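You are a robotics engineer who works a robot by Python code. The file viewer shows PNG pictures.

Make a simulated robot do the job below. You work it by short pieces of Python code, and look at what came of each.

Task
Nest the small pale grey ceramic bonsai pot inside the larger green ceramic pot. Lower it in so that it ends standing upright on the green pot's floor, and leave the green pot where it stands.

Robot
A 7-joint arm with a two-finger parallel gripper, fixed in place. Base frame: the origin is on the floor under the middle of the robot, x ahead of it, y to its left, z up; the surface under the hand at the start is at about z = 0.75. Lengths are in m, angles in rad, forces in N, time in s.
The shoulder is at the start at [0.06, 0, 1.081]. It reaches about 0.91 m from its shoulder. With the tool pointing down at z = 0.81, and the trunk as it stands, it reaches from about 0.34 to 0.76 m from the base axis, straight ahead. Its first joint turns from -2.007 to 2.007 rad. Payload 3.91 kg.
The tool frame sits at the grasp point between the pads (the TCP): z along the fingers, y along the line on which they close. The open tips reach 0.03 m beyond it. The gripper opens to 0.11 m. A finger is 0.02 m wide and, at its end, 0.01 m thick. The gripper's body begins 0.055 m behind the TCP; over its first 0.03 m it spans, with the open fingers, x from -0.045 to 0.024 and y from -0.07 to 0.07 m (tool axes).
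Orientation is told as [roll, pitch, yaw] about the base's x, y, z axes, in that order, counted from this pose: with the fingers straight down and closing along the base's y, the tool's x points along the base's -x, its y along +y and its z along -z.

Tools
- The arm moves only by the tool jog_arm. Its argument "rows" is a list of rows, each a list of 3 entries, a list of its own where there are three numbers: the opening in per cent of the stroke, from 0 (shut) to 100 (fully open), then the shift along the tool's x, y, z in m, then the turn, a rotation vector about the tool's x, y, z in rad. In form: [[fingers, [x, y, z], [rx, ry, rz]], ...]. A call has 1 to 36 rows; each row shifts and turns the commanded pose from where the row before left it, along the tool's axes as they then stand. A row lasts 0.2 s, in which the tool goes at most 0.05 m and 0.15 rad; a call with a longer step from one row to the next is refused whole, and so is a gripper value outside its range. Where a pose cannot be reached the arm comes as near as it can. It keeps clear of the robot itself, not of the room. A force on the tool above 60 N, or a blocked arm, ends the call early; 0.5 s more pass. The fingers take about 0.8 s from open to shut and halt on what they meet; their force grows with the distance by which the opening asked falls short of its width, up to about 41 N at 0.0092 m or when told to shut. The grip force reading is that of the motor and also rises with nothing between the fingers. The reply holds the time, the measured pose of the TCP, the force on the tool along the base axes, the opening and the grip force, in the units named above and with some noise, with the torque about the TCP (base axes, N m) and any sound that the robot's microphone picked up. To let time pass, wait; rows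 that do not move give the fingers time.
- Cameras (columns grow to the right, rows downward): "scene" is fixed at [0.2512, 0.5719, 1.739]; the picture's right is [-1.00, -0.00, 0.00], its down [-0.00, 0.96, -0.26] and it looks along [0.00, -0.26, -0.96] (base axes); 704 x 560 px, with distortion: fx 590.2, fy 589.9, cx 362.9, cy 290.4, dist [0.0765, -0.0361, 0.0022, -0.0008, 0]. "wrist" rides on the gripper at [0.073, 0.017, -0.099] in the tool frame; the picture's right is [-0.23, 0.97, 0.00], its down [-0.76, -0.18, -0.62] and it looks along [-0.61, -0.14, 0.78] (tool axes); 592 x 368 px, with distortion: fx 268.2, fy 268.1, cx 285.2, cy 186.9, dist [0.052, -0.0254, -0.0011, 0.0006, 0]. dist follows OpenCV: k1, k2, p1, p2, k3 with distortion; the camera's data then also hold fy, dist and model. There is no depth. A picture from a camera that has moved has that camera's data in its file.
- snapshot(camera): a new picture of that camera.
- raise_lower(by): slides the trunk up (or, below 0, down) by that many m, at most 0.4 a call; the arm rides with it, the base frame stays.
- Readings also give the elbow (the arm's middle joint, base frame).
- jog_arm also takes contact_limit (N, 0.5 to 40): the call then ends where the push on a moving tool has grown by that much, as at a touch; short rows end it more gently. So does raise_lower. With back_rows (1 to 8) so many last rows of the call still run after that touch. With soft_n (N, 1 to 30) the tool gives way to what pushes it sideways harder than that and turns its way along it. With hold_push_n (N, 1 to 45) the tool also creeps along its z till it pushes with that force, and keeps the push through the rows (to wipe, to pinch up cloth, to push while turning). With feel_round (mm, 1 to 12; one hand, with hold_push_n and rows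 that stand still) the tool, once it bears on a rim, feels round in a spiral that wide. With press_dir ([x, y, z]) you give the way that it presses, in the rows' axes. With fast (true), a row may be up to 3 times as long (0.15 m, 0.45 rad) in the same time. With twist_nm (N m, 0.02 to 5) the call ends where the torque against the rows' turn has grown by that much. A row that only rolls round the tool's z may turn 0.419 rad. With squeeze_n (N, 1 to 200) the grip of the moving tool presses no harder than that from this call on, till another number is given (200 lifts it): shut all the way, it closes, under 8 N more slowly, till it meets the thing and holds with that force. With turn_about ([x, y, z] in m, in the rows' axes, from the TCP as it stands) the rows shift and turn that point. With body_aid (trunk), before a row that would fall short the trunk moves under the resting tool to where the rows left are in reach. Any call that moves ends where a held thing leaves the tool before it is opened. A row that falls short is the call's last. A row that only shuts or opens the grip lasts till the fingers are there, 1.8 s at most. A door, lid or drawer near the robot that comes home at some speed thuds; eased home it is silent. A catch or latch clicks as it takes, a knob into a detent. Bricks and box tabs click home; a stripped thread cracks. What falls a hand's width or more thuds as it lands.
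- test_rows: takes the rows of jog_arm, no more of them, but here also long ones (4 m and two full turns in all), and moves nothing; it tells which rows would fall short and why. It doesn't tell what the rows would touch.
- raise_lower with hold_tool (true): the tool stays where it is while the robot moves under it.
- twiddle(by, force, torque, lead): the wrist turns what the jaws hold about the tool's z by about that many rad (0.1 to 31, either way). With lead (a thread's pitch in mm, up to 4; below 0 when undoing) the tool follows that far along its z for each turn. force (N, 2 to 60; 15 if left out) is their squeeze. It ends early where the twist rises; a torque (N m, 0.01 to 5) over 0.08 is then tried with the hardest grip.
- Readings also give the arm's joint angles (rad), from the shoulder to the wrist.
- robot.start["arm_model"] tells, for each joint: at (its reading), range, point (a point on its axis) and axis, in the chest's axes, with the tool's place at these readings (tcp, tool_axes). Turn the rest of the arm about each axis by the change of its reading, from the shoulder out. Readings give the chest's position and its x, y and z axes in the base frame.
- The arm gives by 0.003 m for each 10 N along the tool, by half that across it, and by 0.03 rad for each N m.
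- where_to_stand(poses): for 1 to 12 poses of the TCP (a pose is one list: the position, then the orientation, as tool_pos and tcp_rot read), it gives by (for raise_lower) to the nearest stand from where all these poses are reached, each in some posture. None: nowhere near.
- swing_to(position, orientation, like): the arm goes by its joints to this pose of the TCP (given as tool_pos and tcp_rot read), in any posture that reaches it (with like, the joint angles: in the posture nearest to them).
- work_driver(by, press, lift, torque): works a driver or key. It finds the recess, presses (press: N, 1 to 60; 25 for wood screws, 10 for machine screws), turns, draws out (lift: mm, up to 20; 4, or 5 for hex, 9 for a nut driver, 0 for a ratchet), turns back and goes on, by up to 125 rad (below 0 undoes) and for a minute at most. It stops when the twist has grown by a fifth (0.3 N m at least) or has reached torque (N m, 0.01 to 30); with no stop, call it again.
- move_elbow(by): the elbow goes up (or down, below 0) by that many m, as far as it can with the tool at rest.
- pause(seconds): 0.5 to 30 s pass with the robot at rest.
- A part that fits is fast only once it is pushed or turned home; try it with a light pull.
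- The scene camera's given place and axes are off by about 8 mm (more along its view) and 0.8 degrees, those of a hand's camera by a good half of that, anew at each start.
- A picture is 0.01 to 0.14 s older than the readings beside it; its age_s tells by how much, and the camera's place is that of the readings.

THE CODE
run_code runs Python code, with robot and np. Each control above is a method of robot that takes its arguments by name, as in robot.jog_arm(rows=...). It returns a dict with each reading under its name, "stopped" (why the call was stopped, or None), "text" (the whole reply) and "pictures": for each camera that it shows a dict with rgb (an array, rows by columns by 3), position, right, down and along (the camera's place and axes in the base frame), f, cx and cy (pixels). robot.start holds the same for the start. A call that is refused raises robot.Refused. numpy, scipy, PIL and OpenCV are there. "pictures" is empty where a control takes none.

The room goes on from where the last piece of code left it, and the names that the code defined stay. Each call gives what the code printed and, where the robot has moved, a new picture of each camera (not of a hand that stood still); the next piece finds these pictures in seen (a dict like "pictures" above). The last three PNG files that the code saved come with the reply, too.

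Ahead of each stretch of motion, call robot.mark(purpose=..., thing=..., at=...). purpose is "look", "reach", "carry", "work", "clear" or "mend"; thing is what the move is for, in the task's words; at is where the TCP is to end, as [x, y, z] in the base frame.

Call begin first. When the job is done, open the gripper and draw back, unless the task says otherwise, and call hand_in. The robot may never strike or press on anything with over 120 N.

Request:
begin()

```text
The code runs in /workdir/runs/start0.
time: 0.0
tool_pos: [0.589, 0.2795, 1.082]
tcp_rot: [0.0, -0.002, -0.001]
wrist_force: [0.0, -0.1, -0.4]
ft_torque: [0.01, -0.01, -0.03]
width: 0.1098
grasp_force: 0.2
joint angles: [-0.452, 0.742, 0.068, 1.129, -0.049, 1.272, 0.517]
elbow: [0.3173, 0.1273, 1.3418]
trunk travel left (down, up): [-0.666, 0.324]
chest position: [0.0004, -0.0001, 1.0807]
chest axes: [[1.0, -0.0004, -0.0002], [0.0004, 1.0, -0.0001], [0.0002, 0.0001, 1.0]]
at 0 s; pictures: scene, wrist
```

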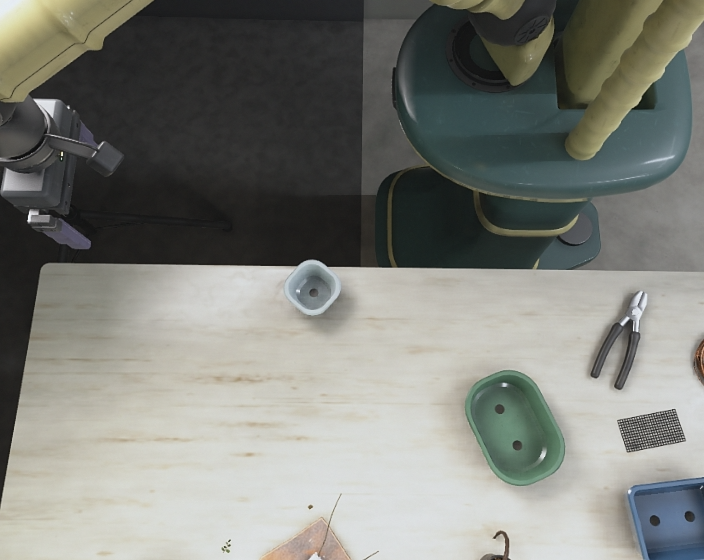

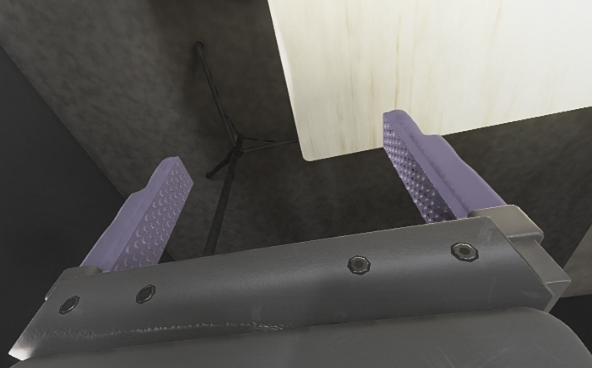

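```python
import cv2
from PIL import Image
st=robot.start
print(st.keys())
for k,v in st.items():
    if k not in('pictures',): print(k,v)
for c,p in st['pictures'].items():
    print(c,{k:v for k,v in p.items() if k!='rgb'})
im=st['pictures']['scene']['rgb']
def crop(im,box,s,name):
    Image.fromarray(im).crop(box).resize(((box[2]-box[0])*s,(box[3]-box[1])*s),Image.BICUBIC).save(name)
crop(im,(270,245,370,345),9,'a.png')
crop(im,(450,355,590,500),7,'b.png')
crop(im,(0,0,704,560),2,'c.png')
```

```text
dict_keys(['stopped', 'text', 'time', 'tool_pos', 'tcp_rot', 'wrist_force', 'ft_torque', 'width', 'grasp_force', 'joint angles', 'elbow', 'trunk travel left (down, up)', 'chest position', 'chest axes', 'pictures', 'arm_model'])
stopped None
text time: 0.0
tool_pos: [0.589, 0.2795, 1.082]
tcp_rot: [0.0, -0.002, -0.001]
wrist_force: [0.0, -0.1, -0.4]
ft_torque: [0.01, -0.01, -0.03]
width: 0.1098
grasp_force: 0.2
joint angles: [-0.452, 0.742, 0.068, 1.129, -0.049, 1.272, 0.517]
elbow: [0.3173, 0.1273, 1.3418]
trunk travel left (down, up): [-0.666, 0.324]
chest position: [0.0004, -0.0001, 1.0807]
chest axes: [[1.0, -0.0004, -0.0002], [0.0004, 1.0, -0.0001], [0.0002, 0.0001, 1.0]]
time 0.0
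tool_pos [0.589, 0.2795, 1.082]
tcp_rot [0.0, -0.002, -0.001]
wrist_force [0.0, -0.1, -0.4]
ft_torque [0.01, -0.01, -0.03]
width 0.1098
grasp_force 0.2
joint angles [-0.452, 0.742, 0.068, 1.129, -0.049, 1.272, 0.517]
elbow [0.3173, 0.1273, 1.3418]
trunk travel left (down, up) [-0.666, 0.324]
chest position [0.0004, -0.0001, 1.0807]
chest axes [[1.0, -0.0004, -0.0002], [0.0004, 1.0, -0.0001], [0.0002, 0.0001, 1.0]]
arm_model {'at': [-0.45187, 0.74089, 0.06824, 1.12905, -0.04957, 1.272, 0.51749], 'range': [[-1.95477, 1.95477], [-0.31416, 2.70526], [-2.56563, 2.56563], [0.03491, 2.56563], [-2.86234, 2.86234], [-2.00713, 2.00713], [-3.00197, 3.00197]], 'point': [[0.0598, -0.0001, -0.0998], [0.0598, -0.0001, 0.0002], [0.1305, 0.0342, 0.0862], [0.3194, 0.1287, 0.2617], [0.4127, 0.1796, 0.2683], [0.5888, 0.2796, 0.2062], [0.5889, 0.2796, 0.1362]], 'axis': [[0.0002, 0.0001, -1.0], [-0.4367, 0.8996, 0.0], [0.6071, 0.2947, 0.738], [-0.4809, 0.8756, 0.046], [0.8314, 0.472, -0.2932], [-0.4941, 0.8694, -0.0014], [0.0018, -0.0006, -1.0]], 'slides': [False, False, False, False, False, False, False], 'tcp': [0.5892, 0.2795, 0.0012], 'tool_axes': [[-1.0, 0.0006, -0.0018], [0.0006, 1.0, -0.0006], [0.0018, -0.0006, -1.0]]}
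scene {'position': array([0.2512, 0.5719, 1.739 ]), 'right': array([-1.    , -0.0012,  0.    ]), 'down': array([-0.0011,  0.9646, -0.2637]), 'along': array([ 3.000e-04, -2.637e-01, -9.646e-01]), 'f': 590.2, 'cx': 362.9, 'cy': 290.4, 'fy': 589.9, 'dist': array([ 0.0765, -0.0361,  0.0022, -0.0008,  0.    ]), 'model': 'radial', 'age_s': 0.127}
wrist {'position': array([0.5157, 0.2964, 1.1804]), 'right': array([ 2.287e-01,  9.735e-01, -7.000e-04]), 'down': array([ 0.761 , -0.1784,  0.6238]), 'along': array([ 0.6071, -0.1432, -0.7815]), 'f': 268.2, 'cx': 285.2, 'cy': 186.9, 'fy': 268.1, 'dist': array([ 0.052 , -0.0254, -0.0011,  0.0006,  0.    ]), 'model': 'radial', 'age_s': 0.028}
at 0 s; pictures: a.png, b.png, c.png
```

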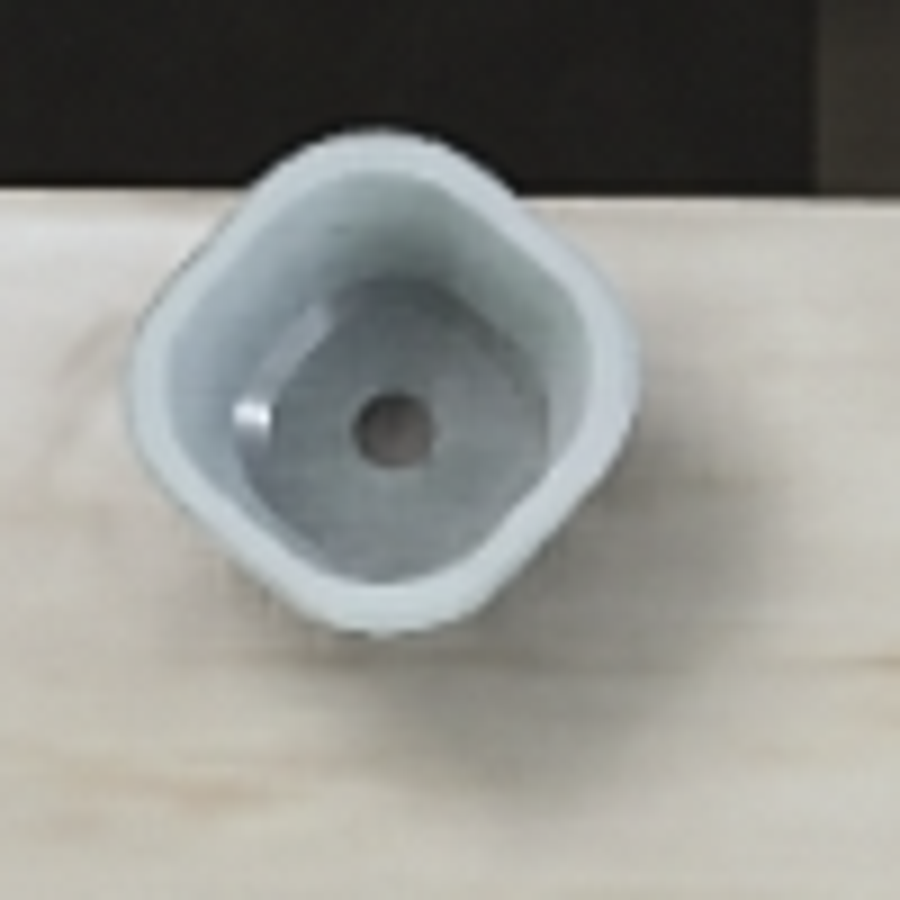

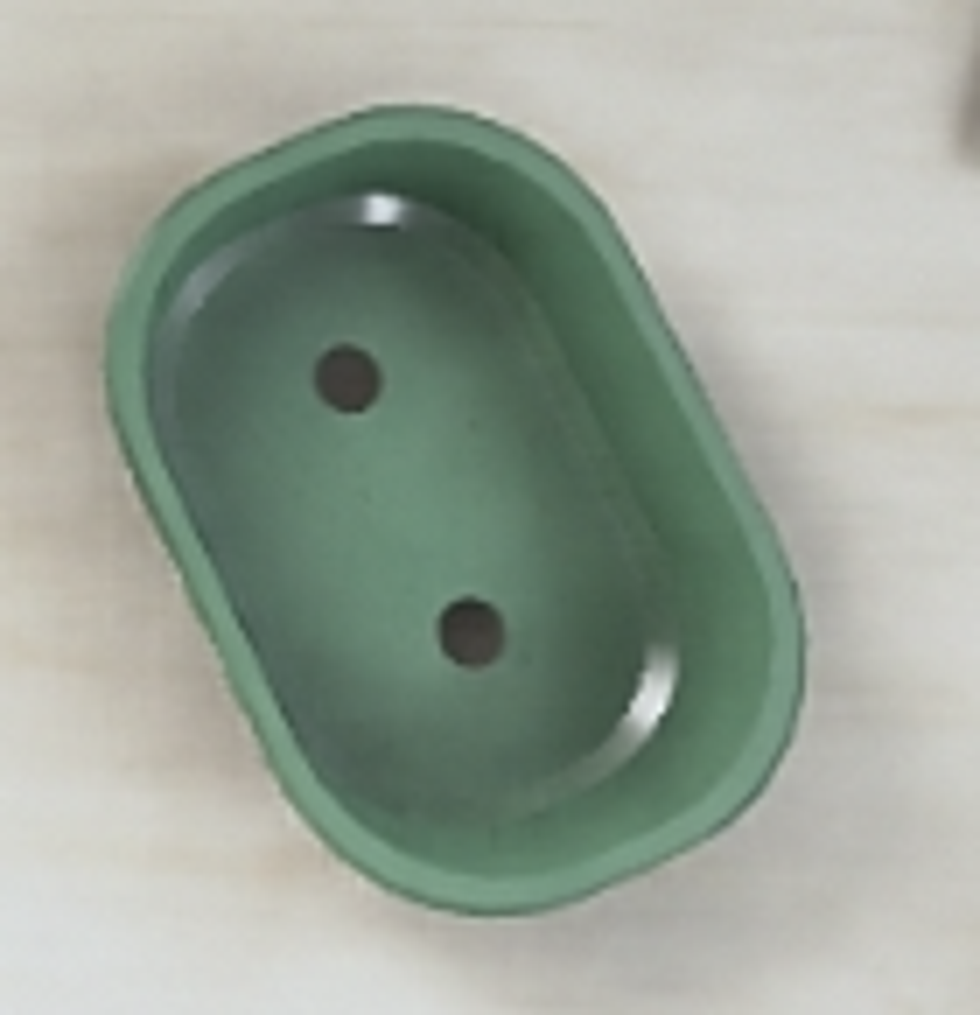

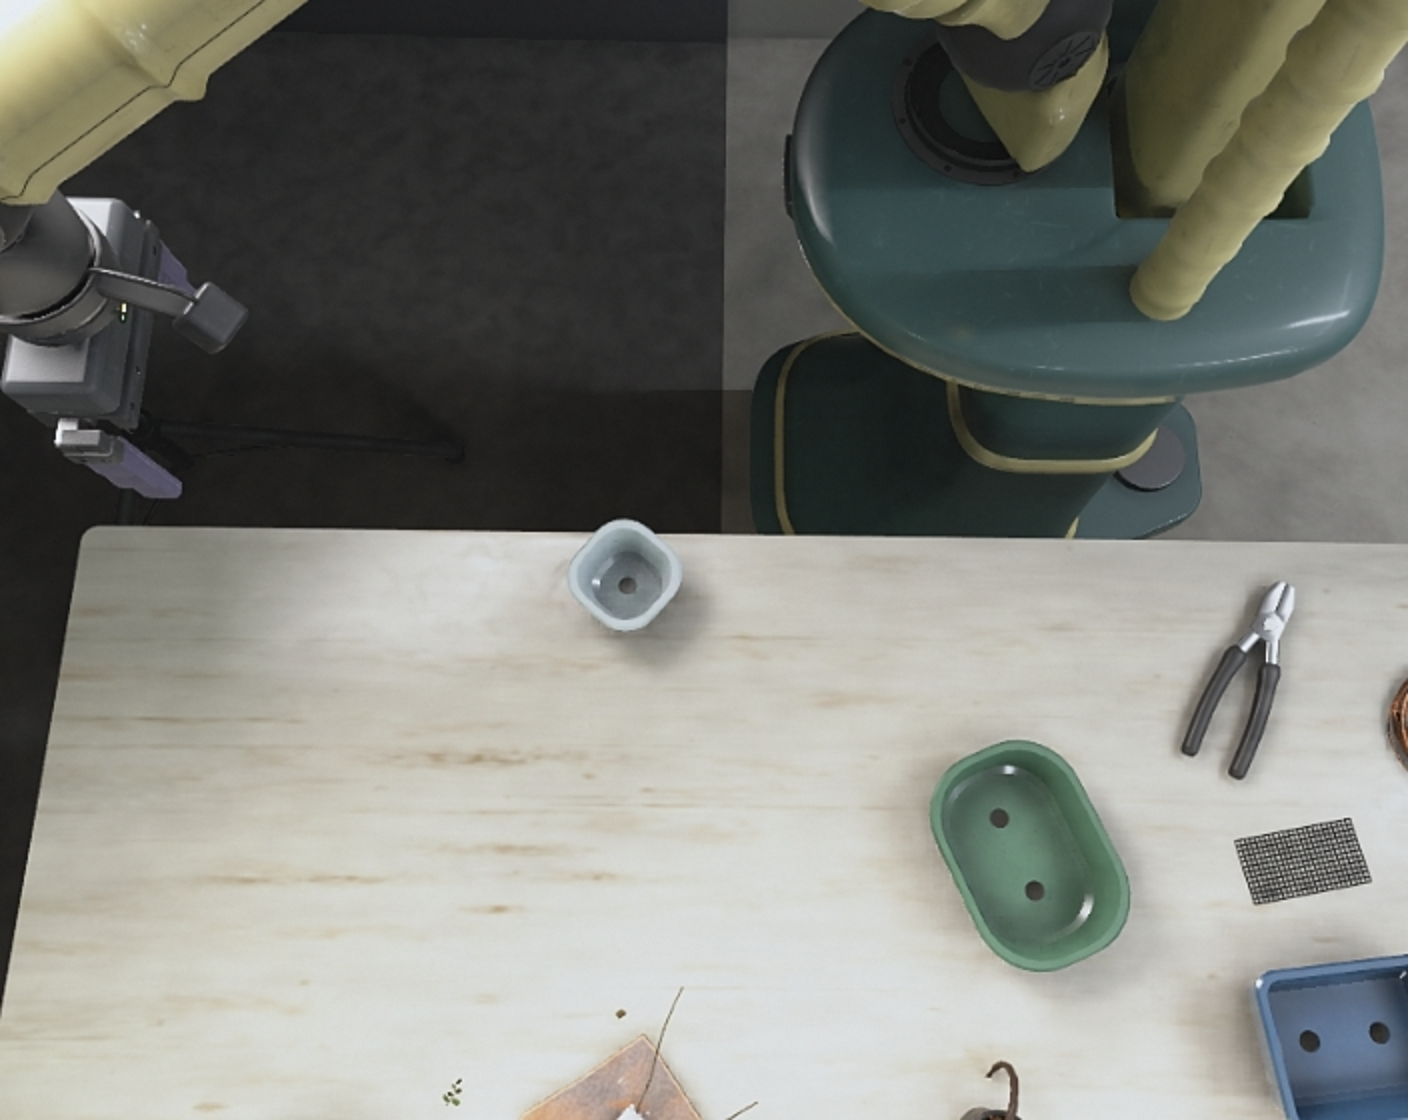

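```python
from scipy.spatial.transform import Rotation as Rot
from scipy.optimize import least_squares
def Kof(p): return np.array([[p['f'],0,p['cx']],[0,p['fy'],p['cy']],[0,0,1]])
def Rof(p):
    R=np.array([p['right'],p['down'],p['along']],float)
    u,s,vt=np.linalg.svd(R); return u@vt
def rays(p,uv):
    uv=np.array(uv,float).reshape(-1,1,2)
    n=cv2.undistortPoints(uv,Kof(p),np.array(p['dist'],float)).reshape(-1,2)
    return np.c_[n,np.ones(len(n))]@Rof(p)
def bp(p,uv,z):
    d=rays(p,uv); o=np.array(p['position'])
    return o+d*((z-o[2])/d[:,2])[:,None]
def proj(p,P):
    P=np.array(P,float).reshape(-1,3)
    c=(P-np.array(p['position']))@Rof(p).T
    uv,_=cv2.projectPoints(c,np.zeros(3),np.zeros(3),Kof(p),np.array(p['dist'],float))
    return uv.reshape(-1,2)
S0=st['pictures']['scene']; W0=st['pictures']['wrist']
def unc(pts,box,s): return (np.array(pts,float)+0.5)/s-0.5+np.array(box[:2])
grim=unc([(380,128),(440,140),(515,195),(585,265),(628,325),(638,380),(628,440),(560,520),(490,590),(440,625),(385,634),(320,622),(240,560),(165,490),(135,430),(130,375),(150,315),(200,250),(250,190),(310,145)],(270,245),9)
ghole=unc([(394,431)],(270,245),9)
Grim=unc([(410,103),(490,117),(560,160),(610,215),(690,365),(780,535),(803,610),(803,690),(775,770),(720,830),(620,885),(560,908),(495,917),(410,903),(340,860),(285,790),(200,620),(120,450),(105,370),(120,290),(165,215),(230,167),(340,117)],(450,355),7)
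Gholes=unc([(348,378),(471,632)],(450,355),7)
def sdrr(P,c):
    x,y,a,b,r,th=c
    d=P[:,:2]-[x,y]; R=np.array([[np.cos(th),np.sin(th)],[-np.sin(th),np.cos(th)]])
    q=np.abs(d@R.T)-[a-r,b-r]
    return np.linalg.norm(np.maximum(q,0),axis=1)+np.minimum(q.max(1),0)-r
np.set_printoptions(precision=4,suppress=True)
for z in (0.79,0.80,0.81,0.82,0.83):
    P=bp(S0,grim,z); r=least_squares(lambda c:sdrr(P,c),[*P[:,:2].mean(0),.04,.04,.02,0.8]); print('grey',z,r.x,np.abs(r.fun).max())
    P=bp(S0,Grim,z); r=least_squares(lambda c:sdrr(P,c),[*P[:,:2].mean(0),.09,.06,.04,2.0]); print('green',z,r.x,np.abs(r.fun).max())
for z in(0.755,0.765): print(bp(S0,ghole,z),bp(S0,Gholes,z),bp(S0,Gholes,z).mean(0))
print(bp(S0,[(42,263),(300,266),(700,271),(0,510),(322,517),(341,493),(500,532)],0.75))
print(bp(W0,[(303,161),(590,106),(268,0)],0.75))
print(proj(S0,[[0.589,0.2795+.06,1.052],[0.589,0.2795-.06,1.052]]))
```

```text
grey 0.79 [0.3362 0.3061 0.0423 0.0428 0.0296 0.8254] 0.0013758465030797098
green 0.79 [0.016  0.5306 0.0851 0.0626 0.0506 1.9784] 0.0008095076205570373
grey 0.8 [0.3353 0.3089 0.0418 0.0424 0.0293 0.8254] 0.0013613467878061704
green 0.8 [0.0185 0.5311 0.0842 0.0619 0.0501 1.9784] 0.000800977493175481
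grey 0.81 [0.3345 0.3117 0.0414 0.0419 0.029  0.8254] 0.0013468469516511455
green 0.81 [0.021  0.5315 0.0833 0.0613 0.0496 1.9784] 0.0007924473659243689
grey 0.82 [0.3336 0.3145 0.041  0.0415 0.0287 0.8254] 0.0013323634300321519
green 0.82 [0.0235 0.5319 0.0824 0.0606 0.049  1.9784] 0.000783917240644548
grey 0.83 [0.3327 0.3173 0.0405 0.041  0.0284 0.8254] 0.0013178650343855791
green 0.83 [0.026  0.5324 0.0815 0.06   0.0485 1.9784] 0.0007753871133141313
[[0.337  0.3066 0.755 ]] [[0.0292 0.5019 0.755 ]
 [0.0051 0.5583 0.755 ]] [0.0172 0.5301 0.755 ]
[[0.3362 0.3093 0.765 ]] [[0.0315 0.5026 0.765 ]
 [0.0076 0.5584 0.765 ]] [0.0196 0.5305 0.765 ]
[[ 0.8051  0.2525  0.75  ]
 [ 0.362   0.2572  0.75  ]
 [-0.3283  0.2655  0.75  ]
 [ 0.8074  0.6505  0.75  ]
 [ 0.3146  0.6667  0.75  ]
 [ 0.2855  0.632   0.75  ]
 [ 0.0398  0.6868  0.75  ]]
[[0.7963 0.265  0.75  ]
 [0.8001 0.7362 0.75  ]
 [0.5418 0.2669 0.75  ]]
[[ 83.3751 254.7827]
 [ 95.0005 164.4672]]
at 0 s; pictures: none, as the robot has not moved
```

```python
R0=np.diag([-1.,1,-1])
def Rtool(rpy): return Rot.from_euler('xyz',rpy).as_matrix()@R0
def rows_from(poses,p0,Ra,grip):
    rows=[];p=np.array(p0,float);R=Ra
    for i,(q,Rq) in enumerate(poses):
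        g=grip[i] if hasattr(grip,'__len__') else grip
        rows.append([float(g),[float(v) for v in R.T@(q-p)],[float(v) for v in Rot.from_matrix(R.T@Rq).as_rotvec()]])
        p=q;R=Rq
    return rows
def ease(n):
    t=np.arange(1,n+1)/n; return 0.5*t+0.5*(3*t**2-2*t**3)
def line(cur,p1,rpy1,n,grip):
    p0=np.array(cur['tool_pos']);Ra=Rtool(cur['tcp_rot']);Rb=Rtool(rpy1)
    rv=Rot.from_matrix(Ra.T@Rb).as_rotvec()
    poses=[(p0+s*(np.array(p1)-p0),Ra@Rot.from_rotvec(s*rv).as_matrix()) for s in ease(n)]
    return rows_from(poses,p0,Ra,grip)
print(robot.where_to_stand(poses=[[0.334,0.319,0.90,0,0,0.825],[0.334,0.319,0.80,0,0,0.825],[0.02,0.54,0.90,0,0,0.405],[0.02,0.54,0.80,0,0,0.405]])['text'])
tgt=[0.334,0.319,0.89]
rows=line(st,tgt,[0,0,0.825],10,100)
t=robot.test_rows(rows=rows);print(t['text'])
```

```text
by: 0.0
every row is in reach
at 0 s; pictures: scene, wrist
```

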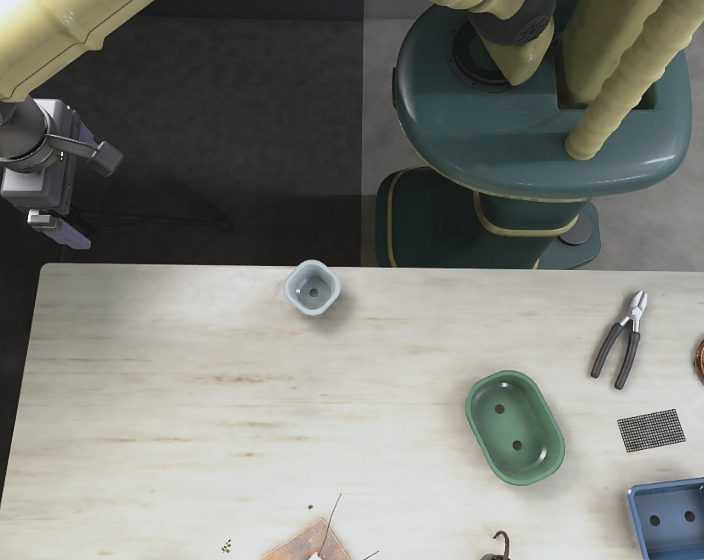

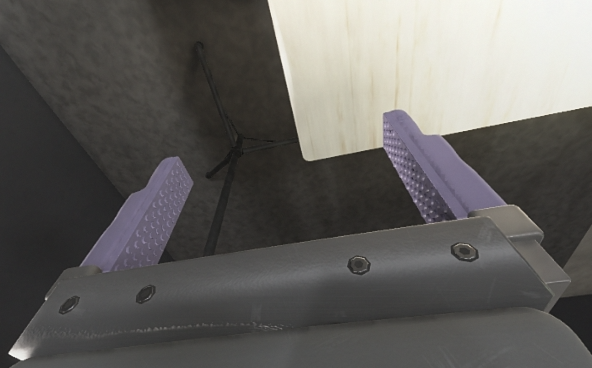

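```python
S0b=seen['scene']
robot.mark(purpose="reach",thing="small pale grey ceramic bonsai pot",at=[0.334,0.319,0.805])
cur=robot.jog_arm(rows=rows);print(cur['text'])
```

```text
time: 2.5
tool_pos: [0.3331, 0.3196, 0.8898]
tcp_rot: [-0.003, -0.001, 0.824]
wrist_force: [-0.7, 0.2, -0.2]
ft_torque: [-0.06, -0.04, 0.02]
width: 0.1098
grasp_force: 0.0
joint angles: [-0.724, 0.658, 0.183, 2.093, -0.291, 0.412, 0.312]
elbow: [0.2541, 0.1819, 1.3654]
joints allow a turn about the tool's z of: [4.014, -4.189]
trunk travel left (down, up): [-0.666, 0.324]
chest position: [0.0004, -0.0002, 1.0807]
chest axes: [[1.0, -0.0004, -0.0002], [0.0004, 1.0, 0.0001], [0.0002, -0.0001, 1.0]]
at 2 s; pictures: scene, wrist
```

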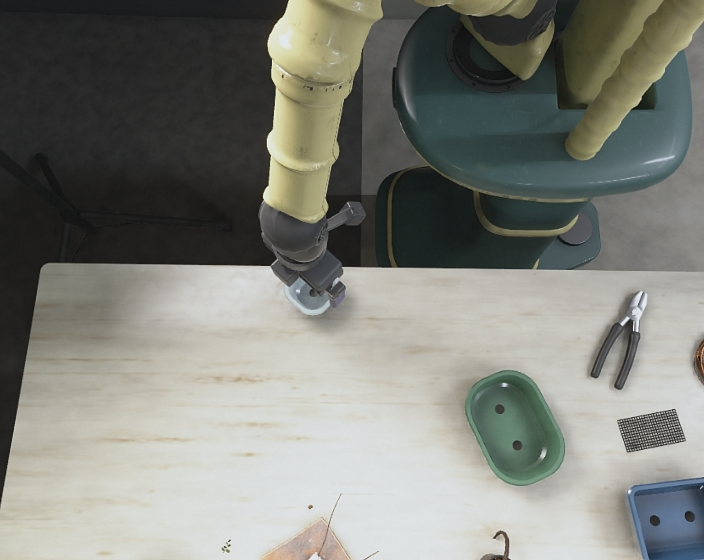

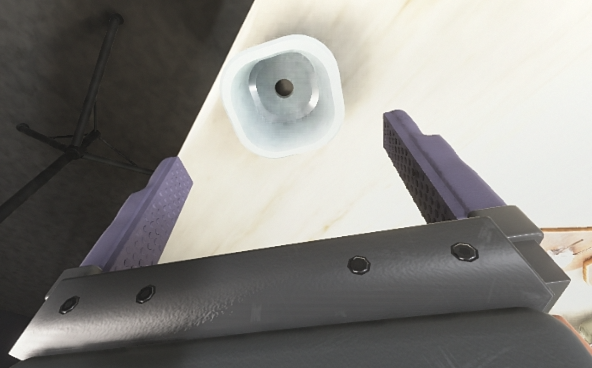

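```python
W1=seen['wrist'];S1=seen['scene']
print({k:v for k,v in W1.items() if k!='rgb'})
im=W1['rgb'].astype(float)
im2=np.clip((im-120)*255/135,0,255).astype(np.uint8)
crop(im2,(205,20,365,175),6,'a.png')
crop(S1['rgb'],(250,190,380,330),7,'b.png')
crop(W1['rgb'],(0,0,592,368),2,'c.png')
```

```text
{'position': array([0.2699, 0.2774, 0.9879]), 'right': array([-0.5625,  0.8268, -0.003 ]), 'down': array([0.6448, 0.4408, 0.6245]), 'along': array([ 0.5176,  0.3493, -0.7811]), 'f': 268.2, 'cx': 285.2, 'cy': 186.9, 'fy': 268.1, 'dist': array([ 0.052 , -0.0254, -0.0011,  0.0006,  0.    ]), 'model': 'radial', 'age_s': 0.027}
at 2 s; pictures: a.png, b.png, c.png
```

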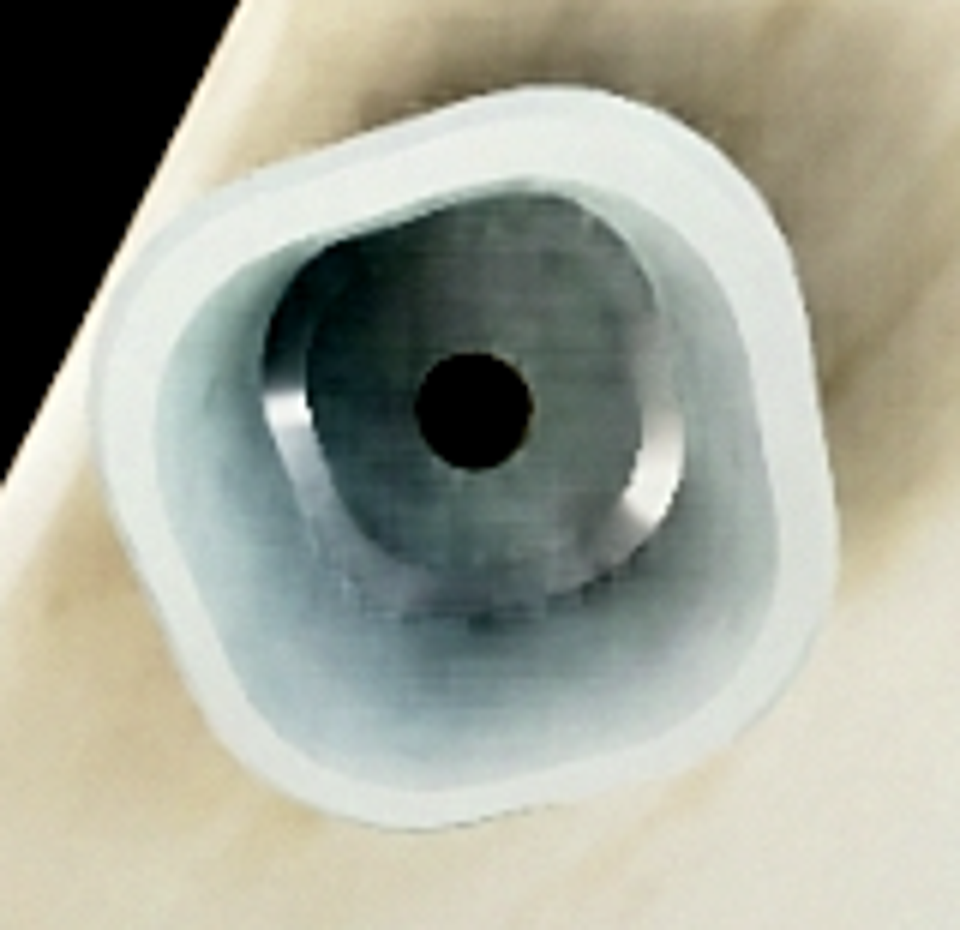

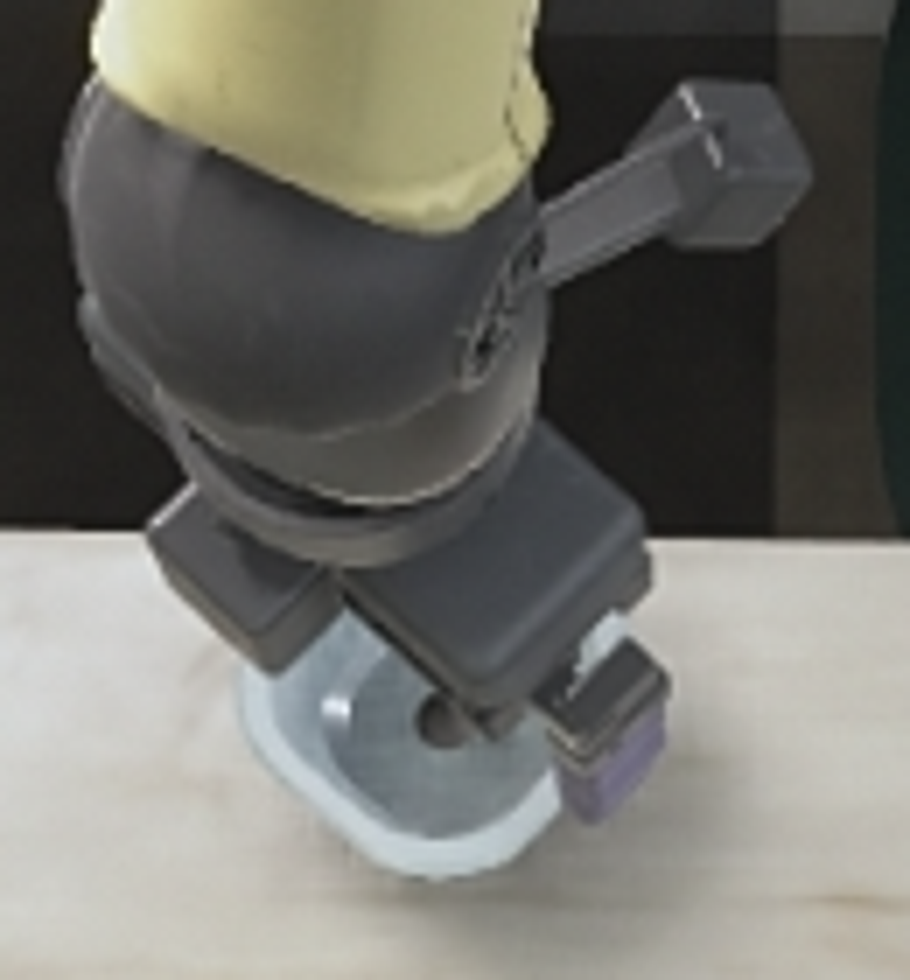

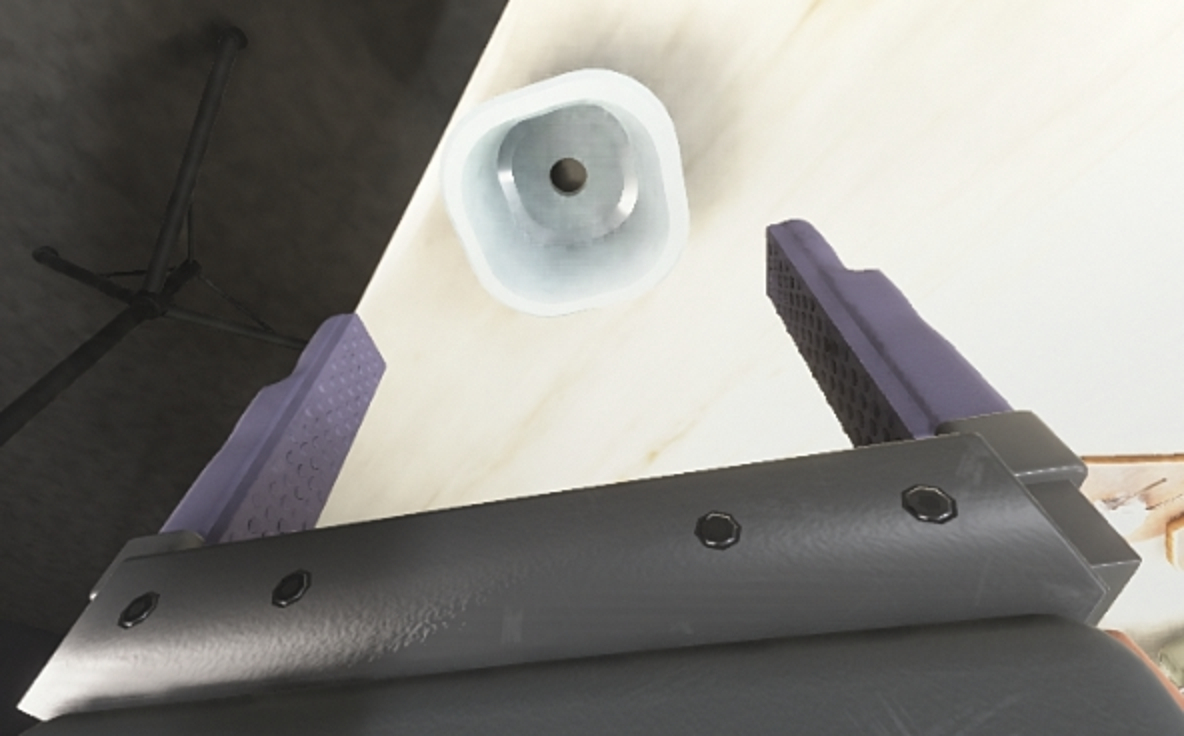

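```python
win=unc([(530,175),(600,188),(680,232),(725,295),(752,380),(770,480),(778,560),(765,630),(715,700),(650,740),(550,766),(450,788),(380,785),(310,755),(255,705),(215,630),(175,525),(156,440),(163,365),(200,302),(260,258),(350,226),(440,194)],(205,20),6)
wout=unc([(560,108),(650,125),(730,180),(785,265),(812,380),(835,520),(830,610),(780,700),(700,768),(600,800),(450,827),(370,822),(290,787),(215,722),(165,620),(112,480),(102,380),(130,290),(200,222),(320,176),(460,124)],(205,20),6)
sin_=unc([(380,168),(430,178),(480,218),(540,275),(582,325),(594,380),(585,430),(530,498),(470,555),(425,580),(380,586),(330,575),(270,530),(205,470),(173,425),(167,375),(185,325),(230,270),(280,210),(330,177)],(270,245),9)
for z in (0.79,0.795,0.80,0.805,0.81,0.82):
    for n,p,u in(('win',W1,win),('sin',S0,sin_),('wout',W1,wout),('sout',S0,grim)):
        P=bp(p,u,z); r=least_squares(lambda c:sdrr(P,c),[*P[:,:2].mean(0),.04,.04,.02,0.8]); print(n,z,r.x,round(np.abs(r.fun).max(),4))
wh=unc([(474,410)],(205,20),6)
for z in(0.75,0.755,0.76,0.765,0.77): print(bp(W1,wh,z))
Rt=Rtool(cur['tcp_rot']);pt=np.array(cur['tool_pos'])
tips=np.array([[.01,-.055,.03],[-.01,-.055,.03],[.01,.055,.03],[-.01,.055,.03]])
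print(proj(W1,pt+tips@Rt.T))
print(unc([(355,313),(386,366),(767,227),(767,292)],(0,0),2))
print('edge',bp(W1,unc([(510,0),(357,310)],(0,0),2),0.75))
print('scene finger',proj(S1,pt+np.array([[.01,.065,.03],[-.01,.065,.03],[-.01,.055,.03]])@Rt.T), unc([(663,755),(598,825),(565,798)],(250,190),7))
```

```text
win 0.79 [0.3373 0.321  0.0367 0.0367 0.0263 0.8712] 0.0004
sin 0.79 [0.3366 0.3056 0.0347 0.0358 0.0238 0.8333] 0.001
wout 0.79 [0.337  0.3215 0.0431 0.0432 0.0315 0.8686] 0.0008
sout 0.79 [0.3362 0.3061 0.0423 0.0428 0.0296 0.8254] 0.0014
win 0.795 [0.3356 0.3199 0.0358 0.0358 0.0256 0.8712] 0.0004
sin 0.795 [0.3361 0.307  0.0345 0.0356 0.0237 0.8333] 0.001
wout 0.795 [0.3353 0.3204 0.042  0.0421 0.0307 0.8686] 0.0008
sout 0.795 [0.3358 0.3075 0.0421 0.0426 0.0295 0.8254] 0.0014
win 0.8 [0.3339 0.3188 0.0349 0.0348 0.0249 0.8712] 0.0004
sin 0.8 [0.3357 0.3084 0.0344 0.0354 0.0236 0.8333] 0.001
wout 0.8 [0.3336 0.3193 0.0409 0.041  0.0299 0.8686] 0.0008
sout 0.8 [0.3353 0.3089 0.0418 0.0424 0.0293 0.8254] 0.0014
win 0.805 [0.3321 0.3177 0.034  0.0339 0.0243 0.8712] 0.0004
sin 0.805 [0.3352 0.3098 0.0342 0.0352 0.0235 0.8333] 0.001
wout 0.805 [0.3319 0.3182 0.0398 0.0399 0.0291 0.8686] 0.0008
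sout 0.805 [0.3349 0.3103 0.0416 0.0422 0.0291 0.8254] 0.0014
win 0.81 [0.3304 0.3166 0.033  0.033  0.0236 0.8712] 0.0004
sin 0.81 [0.3348 0.3112 0.034  0.035  0.0233 0.8333] 0.001
wout 0.81 [0.3302 0.3171 0.0388 0.0388 0.0283 0.8686] 0.0007
sout 0.81 [0.3345 0.3117 0.0414 0.0419 0.029  0.8254] 0.0013
win 0.82 [0.327  0.3144 0.0312 0.0311 0.0223 0.8712] 0.0003
sin 0.82 [0.3339 0.314  0.0336 0.0346 0.0231 0.8333] 0.001
wout 0.82 [0.3268 0.3149 0.0366 0.0366 0.0267 0.8686] 0.0007
sout 0.82 [0.3336 0.3145 0.041  0.0415 0.0287 0.8254] 0.0013
[[0.337  0.3205 0.75  ]]
[[0.3356 0.3196 0.755 ]]
[[0.3342 0.3187 0.76  ]]
[[0.3328 0.3177 0.765 ]]
[[0.3314 0.3168 0.77  ]]
[[183.4473 153.2435]
 [198.8519 181.3222]
 [388.6568 110.035 ]
 [388.1239 144.887 ]]
[[177.25 156.25]
 [192.75 182.75]
 [383.25 113.25]
 [383.25 145.75]]
edge [[0.2974 0.2687 0.75  ]
 [0.4547 0.269  0.75  ]]
scene finger [[345.1315 306.0312]
 [336.1359 315.3643]
 [331.3942 311.0223]] [[344.2857 297.4286]
 [335.     307.4286]
 [330.2857 303.5714]]
at 2 s; pictures: none, as the robot has not moved
```

```python
tip_obs=unc([(355,313),(386,366),(767,227),(767,292)],(0,0),2)
def adj(p,d):
    R=Rof(p); q=dict(p)
    q['position']=np.array(p['position'])+R.T@d[:3]
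    Rn=(R.T@Rot.from_rotvec(d[3:6]).as_matrix()).T
    q['right'],q['down'],q['along']=Rn; return q
e1=unc([(510,0),(357,310)],(0,0),2)
def res(x):
    dw=x[:6];ds=x[6:12];cx,cy,a,r,th,z,zh,ye,ke,zt,xe=x[12:]
    w1=adj(W1,dw);w0=adj(W0,dw);s=adj(S0,ds)
    o=[dw[:3]/0.003,dw[3:]/0.006,ds[:3]/[0.006,0.006,0.01],ds[3:]/0.01]
    o.append((proj(w1,pt+tips@Rt.T)-tip_obs).ravel()/1.0)
    o.append(sdrr(bp(w1,win,z),[cx,cy,a,a,r,th])/0.0007)
    o.append(sdrr(bp(s,sin_,z),[cx,cy,a,a,r,th])/0.002)
    o.append((proj(w1,[cx,cy,zh])-wh).ravel()/0.7);o.append((proj(s,[cx,cy,zh])-ghole).ravel()/0.5)
    for c,u,sg in((w1,e1,.001),(w0,[(268,0),(299,145)],.002),(s,[(60,262.8),(270,265.3),(370,267),(700,271)],.002)):
        P=bp(c,u,zt);o.append((P[:,1]-ye-ke*(P[:,0]-.33))/sg)
    o.append([(zt-0.75)/0.004,ke/0.02,(zh-zt-0.01)/0.004,xe])
    o.append((proj(s,pt+np.array([[.01,.065,.03],[-.01,.065,.03],[-.01,.055,.03]])@Rt.T)-unc([(663,755),(598,825),(565,798)],(250,190),7)).ravel()/1.5)
    return np.concatenate(o)
x0=np.r_[np.zeros(12),.334,.319,.035,.024,.86,.8,.76,.268,0,.75,0]
sol=least_squares(res,x0,x_scale=0.01);print(sol.x[:6],sol.x[6:12],sol.x[12:],sol.cost)
print(np.sqrt(np.diag(np.linalg.inv(sol.jac.T@sol.jac)))[12:])
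dw=sol.x[:6];ds=sol.x[6:12]
s=adj(S0,ds)
for z in(0.79,0.80,0.81):
    P=bp(s,Grim,z); r=least_squares(lambda c:sdrr(P,c),[*P[:,:2].mean(0),.09,.06,.04,2.0]); print('green',z,r.x)
print(bp(s,Gholes,0.76),bp(s,Gholes,0.76).mean(0))
```

```text
[ 0.0028 -0.0015  0.0009 -0.0016  0.0008  0.0015] [-0.0017  0.0035  0.0014 -0.0095  0.005  -0.0045] [ 0.3323  0.3214  0.035   0.0249  0.867   0.7974  0.7582  0.2715 -0.0071
  0.7492  0.    ] 7.594207911346568
[0.0008 0.0006 0.0004 0.0011 0.0242 0.002  0.0027 0.0009 0.0048 0.003
 1.    ]
green 0.79 [0.0124 0.542  0.085  0.0625 0.0506 1.986 ]
green 0.8 [0.0149 0.5424 0.0841 0.0619 0.05   1.986 ]
green 0.81 [0.0175 0.5427 0.0832 0.0612 0.0495 1.986 ]
[[0.0267 0.514  0.76  ]
 [0.0024 0.5699 0.76  ]] [0.0146 0.5419 0.76  ]
at 2 s; pictures: none, as the robot has not moved
```

```python
g=[0.3323,0.3214,0.804]
robot.mark(purpose="reach",thing="small pale grey ceramic bonsai pot",at=g)
rows=line(cur,g,[0,0,0.867],5,100)+[[0,[0,0,0],[0,0,0]]]
cur=robot.jog_arm(rows=rows,squeeze_n=20);print(cur['text'])
```

```text
time: 5.4
tool_pos: [0.3312, 0.3224, 0.8049]
tcp_rot: [0.005, -0.001, 0.868]
wrist_force: [-1.6, -0.1, 0.5]
ft_torque: [0.02, -0.02, 0.01]
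width: 0.0809
grasp_force: 19.7
joint angles: [-0.785, 0.866, 0.103, 2.068, -0.342, 0.22, 0.321]
elbow: [0.2838, 0.2279, 1.3051]
joints allow a turn about the tool's z of: [4.189, -4.189]
trunk travel left (down, up): [-0.666, 0.324]
chest position: [0.0006, -0.0002, 1.0807]
chest axes: [[1.0, 0.0007, -0.0002], [-0.0007, 1.0, 0.0], [0.0002, 0.0, 1.0]]
at 5 s; pictures: scene, wrist
```

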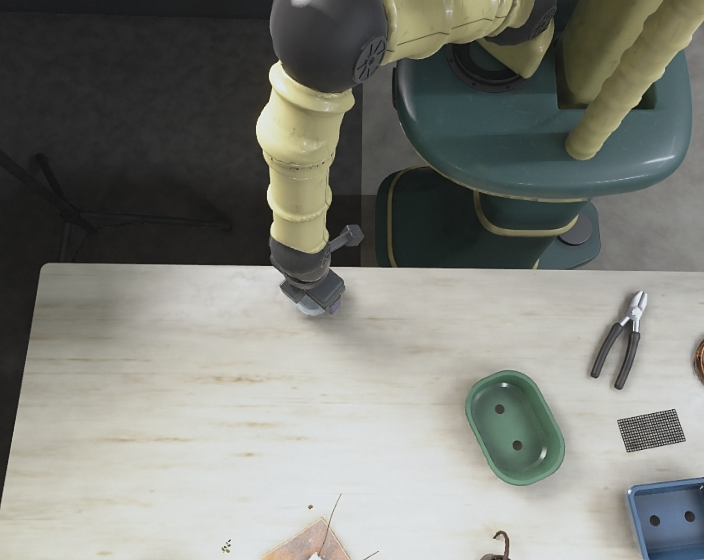

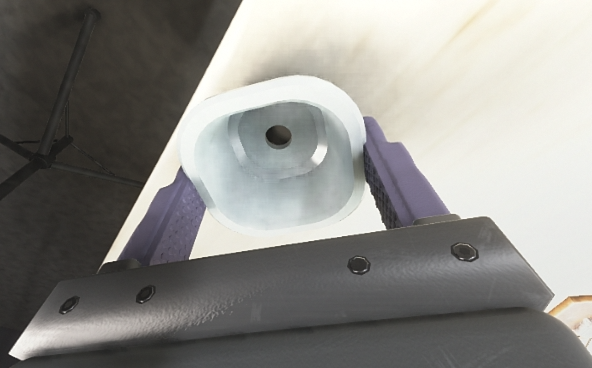

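```python
W2=seen['wrist'];cur2=cur
p0=np.array(cur['tool_pos']);Ra=Rtool(cur['tcp_rot']);p1=np.array([0.0148,0.5422,0.89]);Rb=Rtool([0,0,0.412])
rv=Rot.from_matrix(Ra.T@Rb).as_rotvec()
n=15;poses=[]
ss=lambda t:(lambda u:3*u*u-2*u**3)(np.clip(t,0,1))
for i in range(1,n+1):
    t=i/n; s_=ss((t-0.08)/0.92)
    z=p0[2]+(0.915-p0[2])*ss(t/0.36)+(p1[2]-0.915)*ss((t-0.65)/0.35)
    q=p0+s_*(p1-p0);q[2]=z
    poses.append((q,Ra@Rot.from_rotvec(s_*rv).as_matrix()))
rows=rows_from(poses,p0,Ra,0)
print(max(np.linalg.norm(r[1]) for r in rows))
t=robot.test_rows(rows=rows);print(t['text'])
if 'every row is in reach' in t['text']:
    robot.mark(purpose="carry",thing="small pale grey ceramic bonsai pot",at=[0.0148,0.5422,0.815])
    cur=robot.jog_arm(rows=rows);print(cur['text'])
```

```text
0.041661460538116715
every row is in reach
time: 7.1
tool_pos: [0.2507, 0.3802, 0.9135]
tcp_rot: [0.003, -0.003, 0.745]
wrist_force: [0.3, -0.7, -0.9]
ft_torque: [0.03, 0.02, -0.01]
width: 0.0623
grasp_force: 0.3
joint angles: [-0.988, 0.607, 0.157, 2.073, -0.195, 0.471, 0.548]
elbow: [0.1943, 0.2117, 1.378]
joints allow a turn about the tool's z of: [3.665, -4.538]
trunk travel left (down, up): [-0.666, 0.324]
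chest position: [0.0017, 0.0001, 1.0804]
chest axes: [[1.0, -0.0007, -0.0005], [0.0007, 1.0, 0.0001], [0.0005, -0.0001, 1.0]]
stopped in row 6: the held thing left the tool; the commanded pose is now the measured one
at 7 s; pictures: scene, wrist
```

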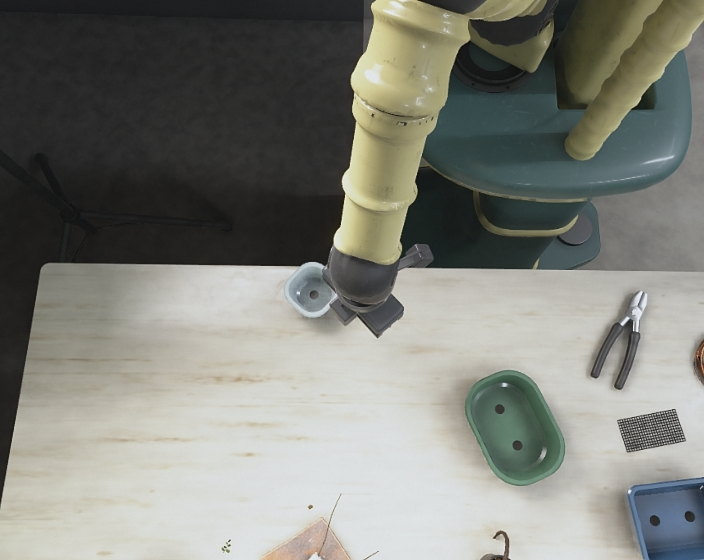

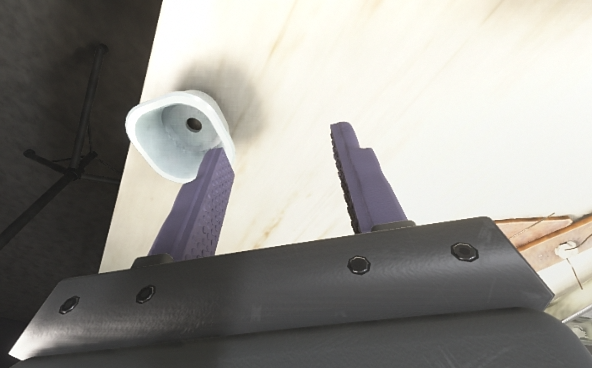

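```python
W3=seen['wrist'];S3=seen['scene'];cur3=cur
crop(W2['rgb'],(140,55,440,275),4,'a.png')
crop(W3['rgb'],(110,70,260,200),7,'b.png')
crop(S3['rgb'],(270,245,370,345),9,'c.png')
print({k:v for k,v in cur.items() if k not in('pictures','text')})
```

```text
{'stopped': 'stopped in row 6: the held thing left the tool; the commanded pose is now the measured one', 'time': 7.1, 'tool_pos': [0.2507, 0.3802, 0.9135], 'tcp_rot': [0.003, -0.003, 0.745], 'wrist_force': [0.3, -0.7, -0.9], 'ft_torque': [0.03, 0.02, -0.01], 'width': 0.0623, 'grasp_force': 0.3, 'joint angles': [-0.988, 0.607, 0.157, 2.073, -0.195, 0.471, 0.548], 'elbow': [0.1943, 0.2117, 1.378], "joints allow a turn about the tool's z of": [3.665, -4.538], 'trunk travel left (down, up)': [-0.666, 0.324], 'chest position': [0.0017, 0.0001, 1.0804], 'chest axes': [[1.0, -0.0007, -0.0005], [0.0007, 1.0, 0.0001], [0.0005, -0.0001, 1.0]], 'stopped in row 6': 'the held thing left the tool; the commanded pose is now the measured one'}
at 7 s; pictures: a.png, b.png, c.png
```

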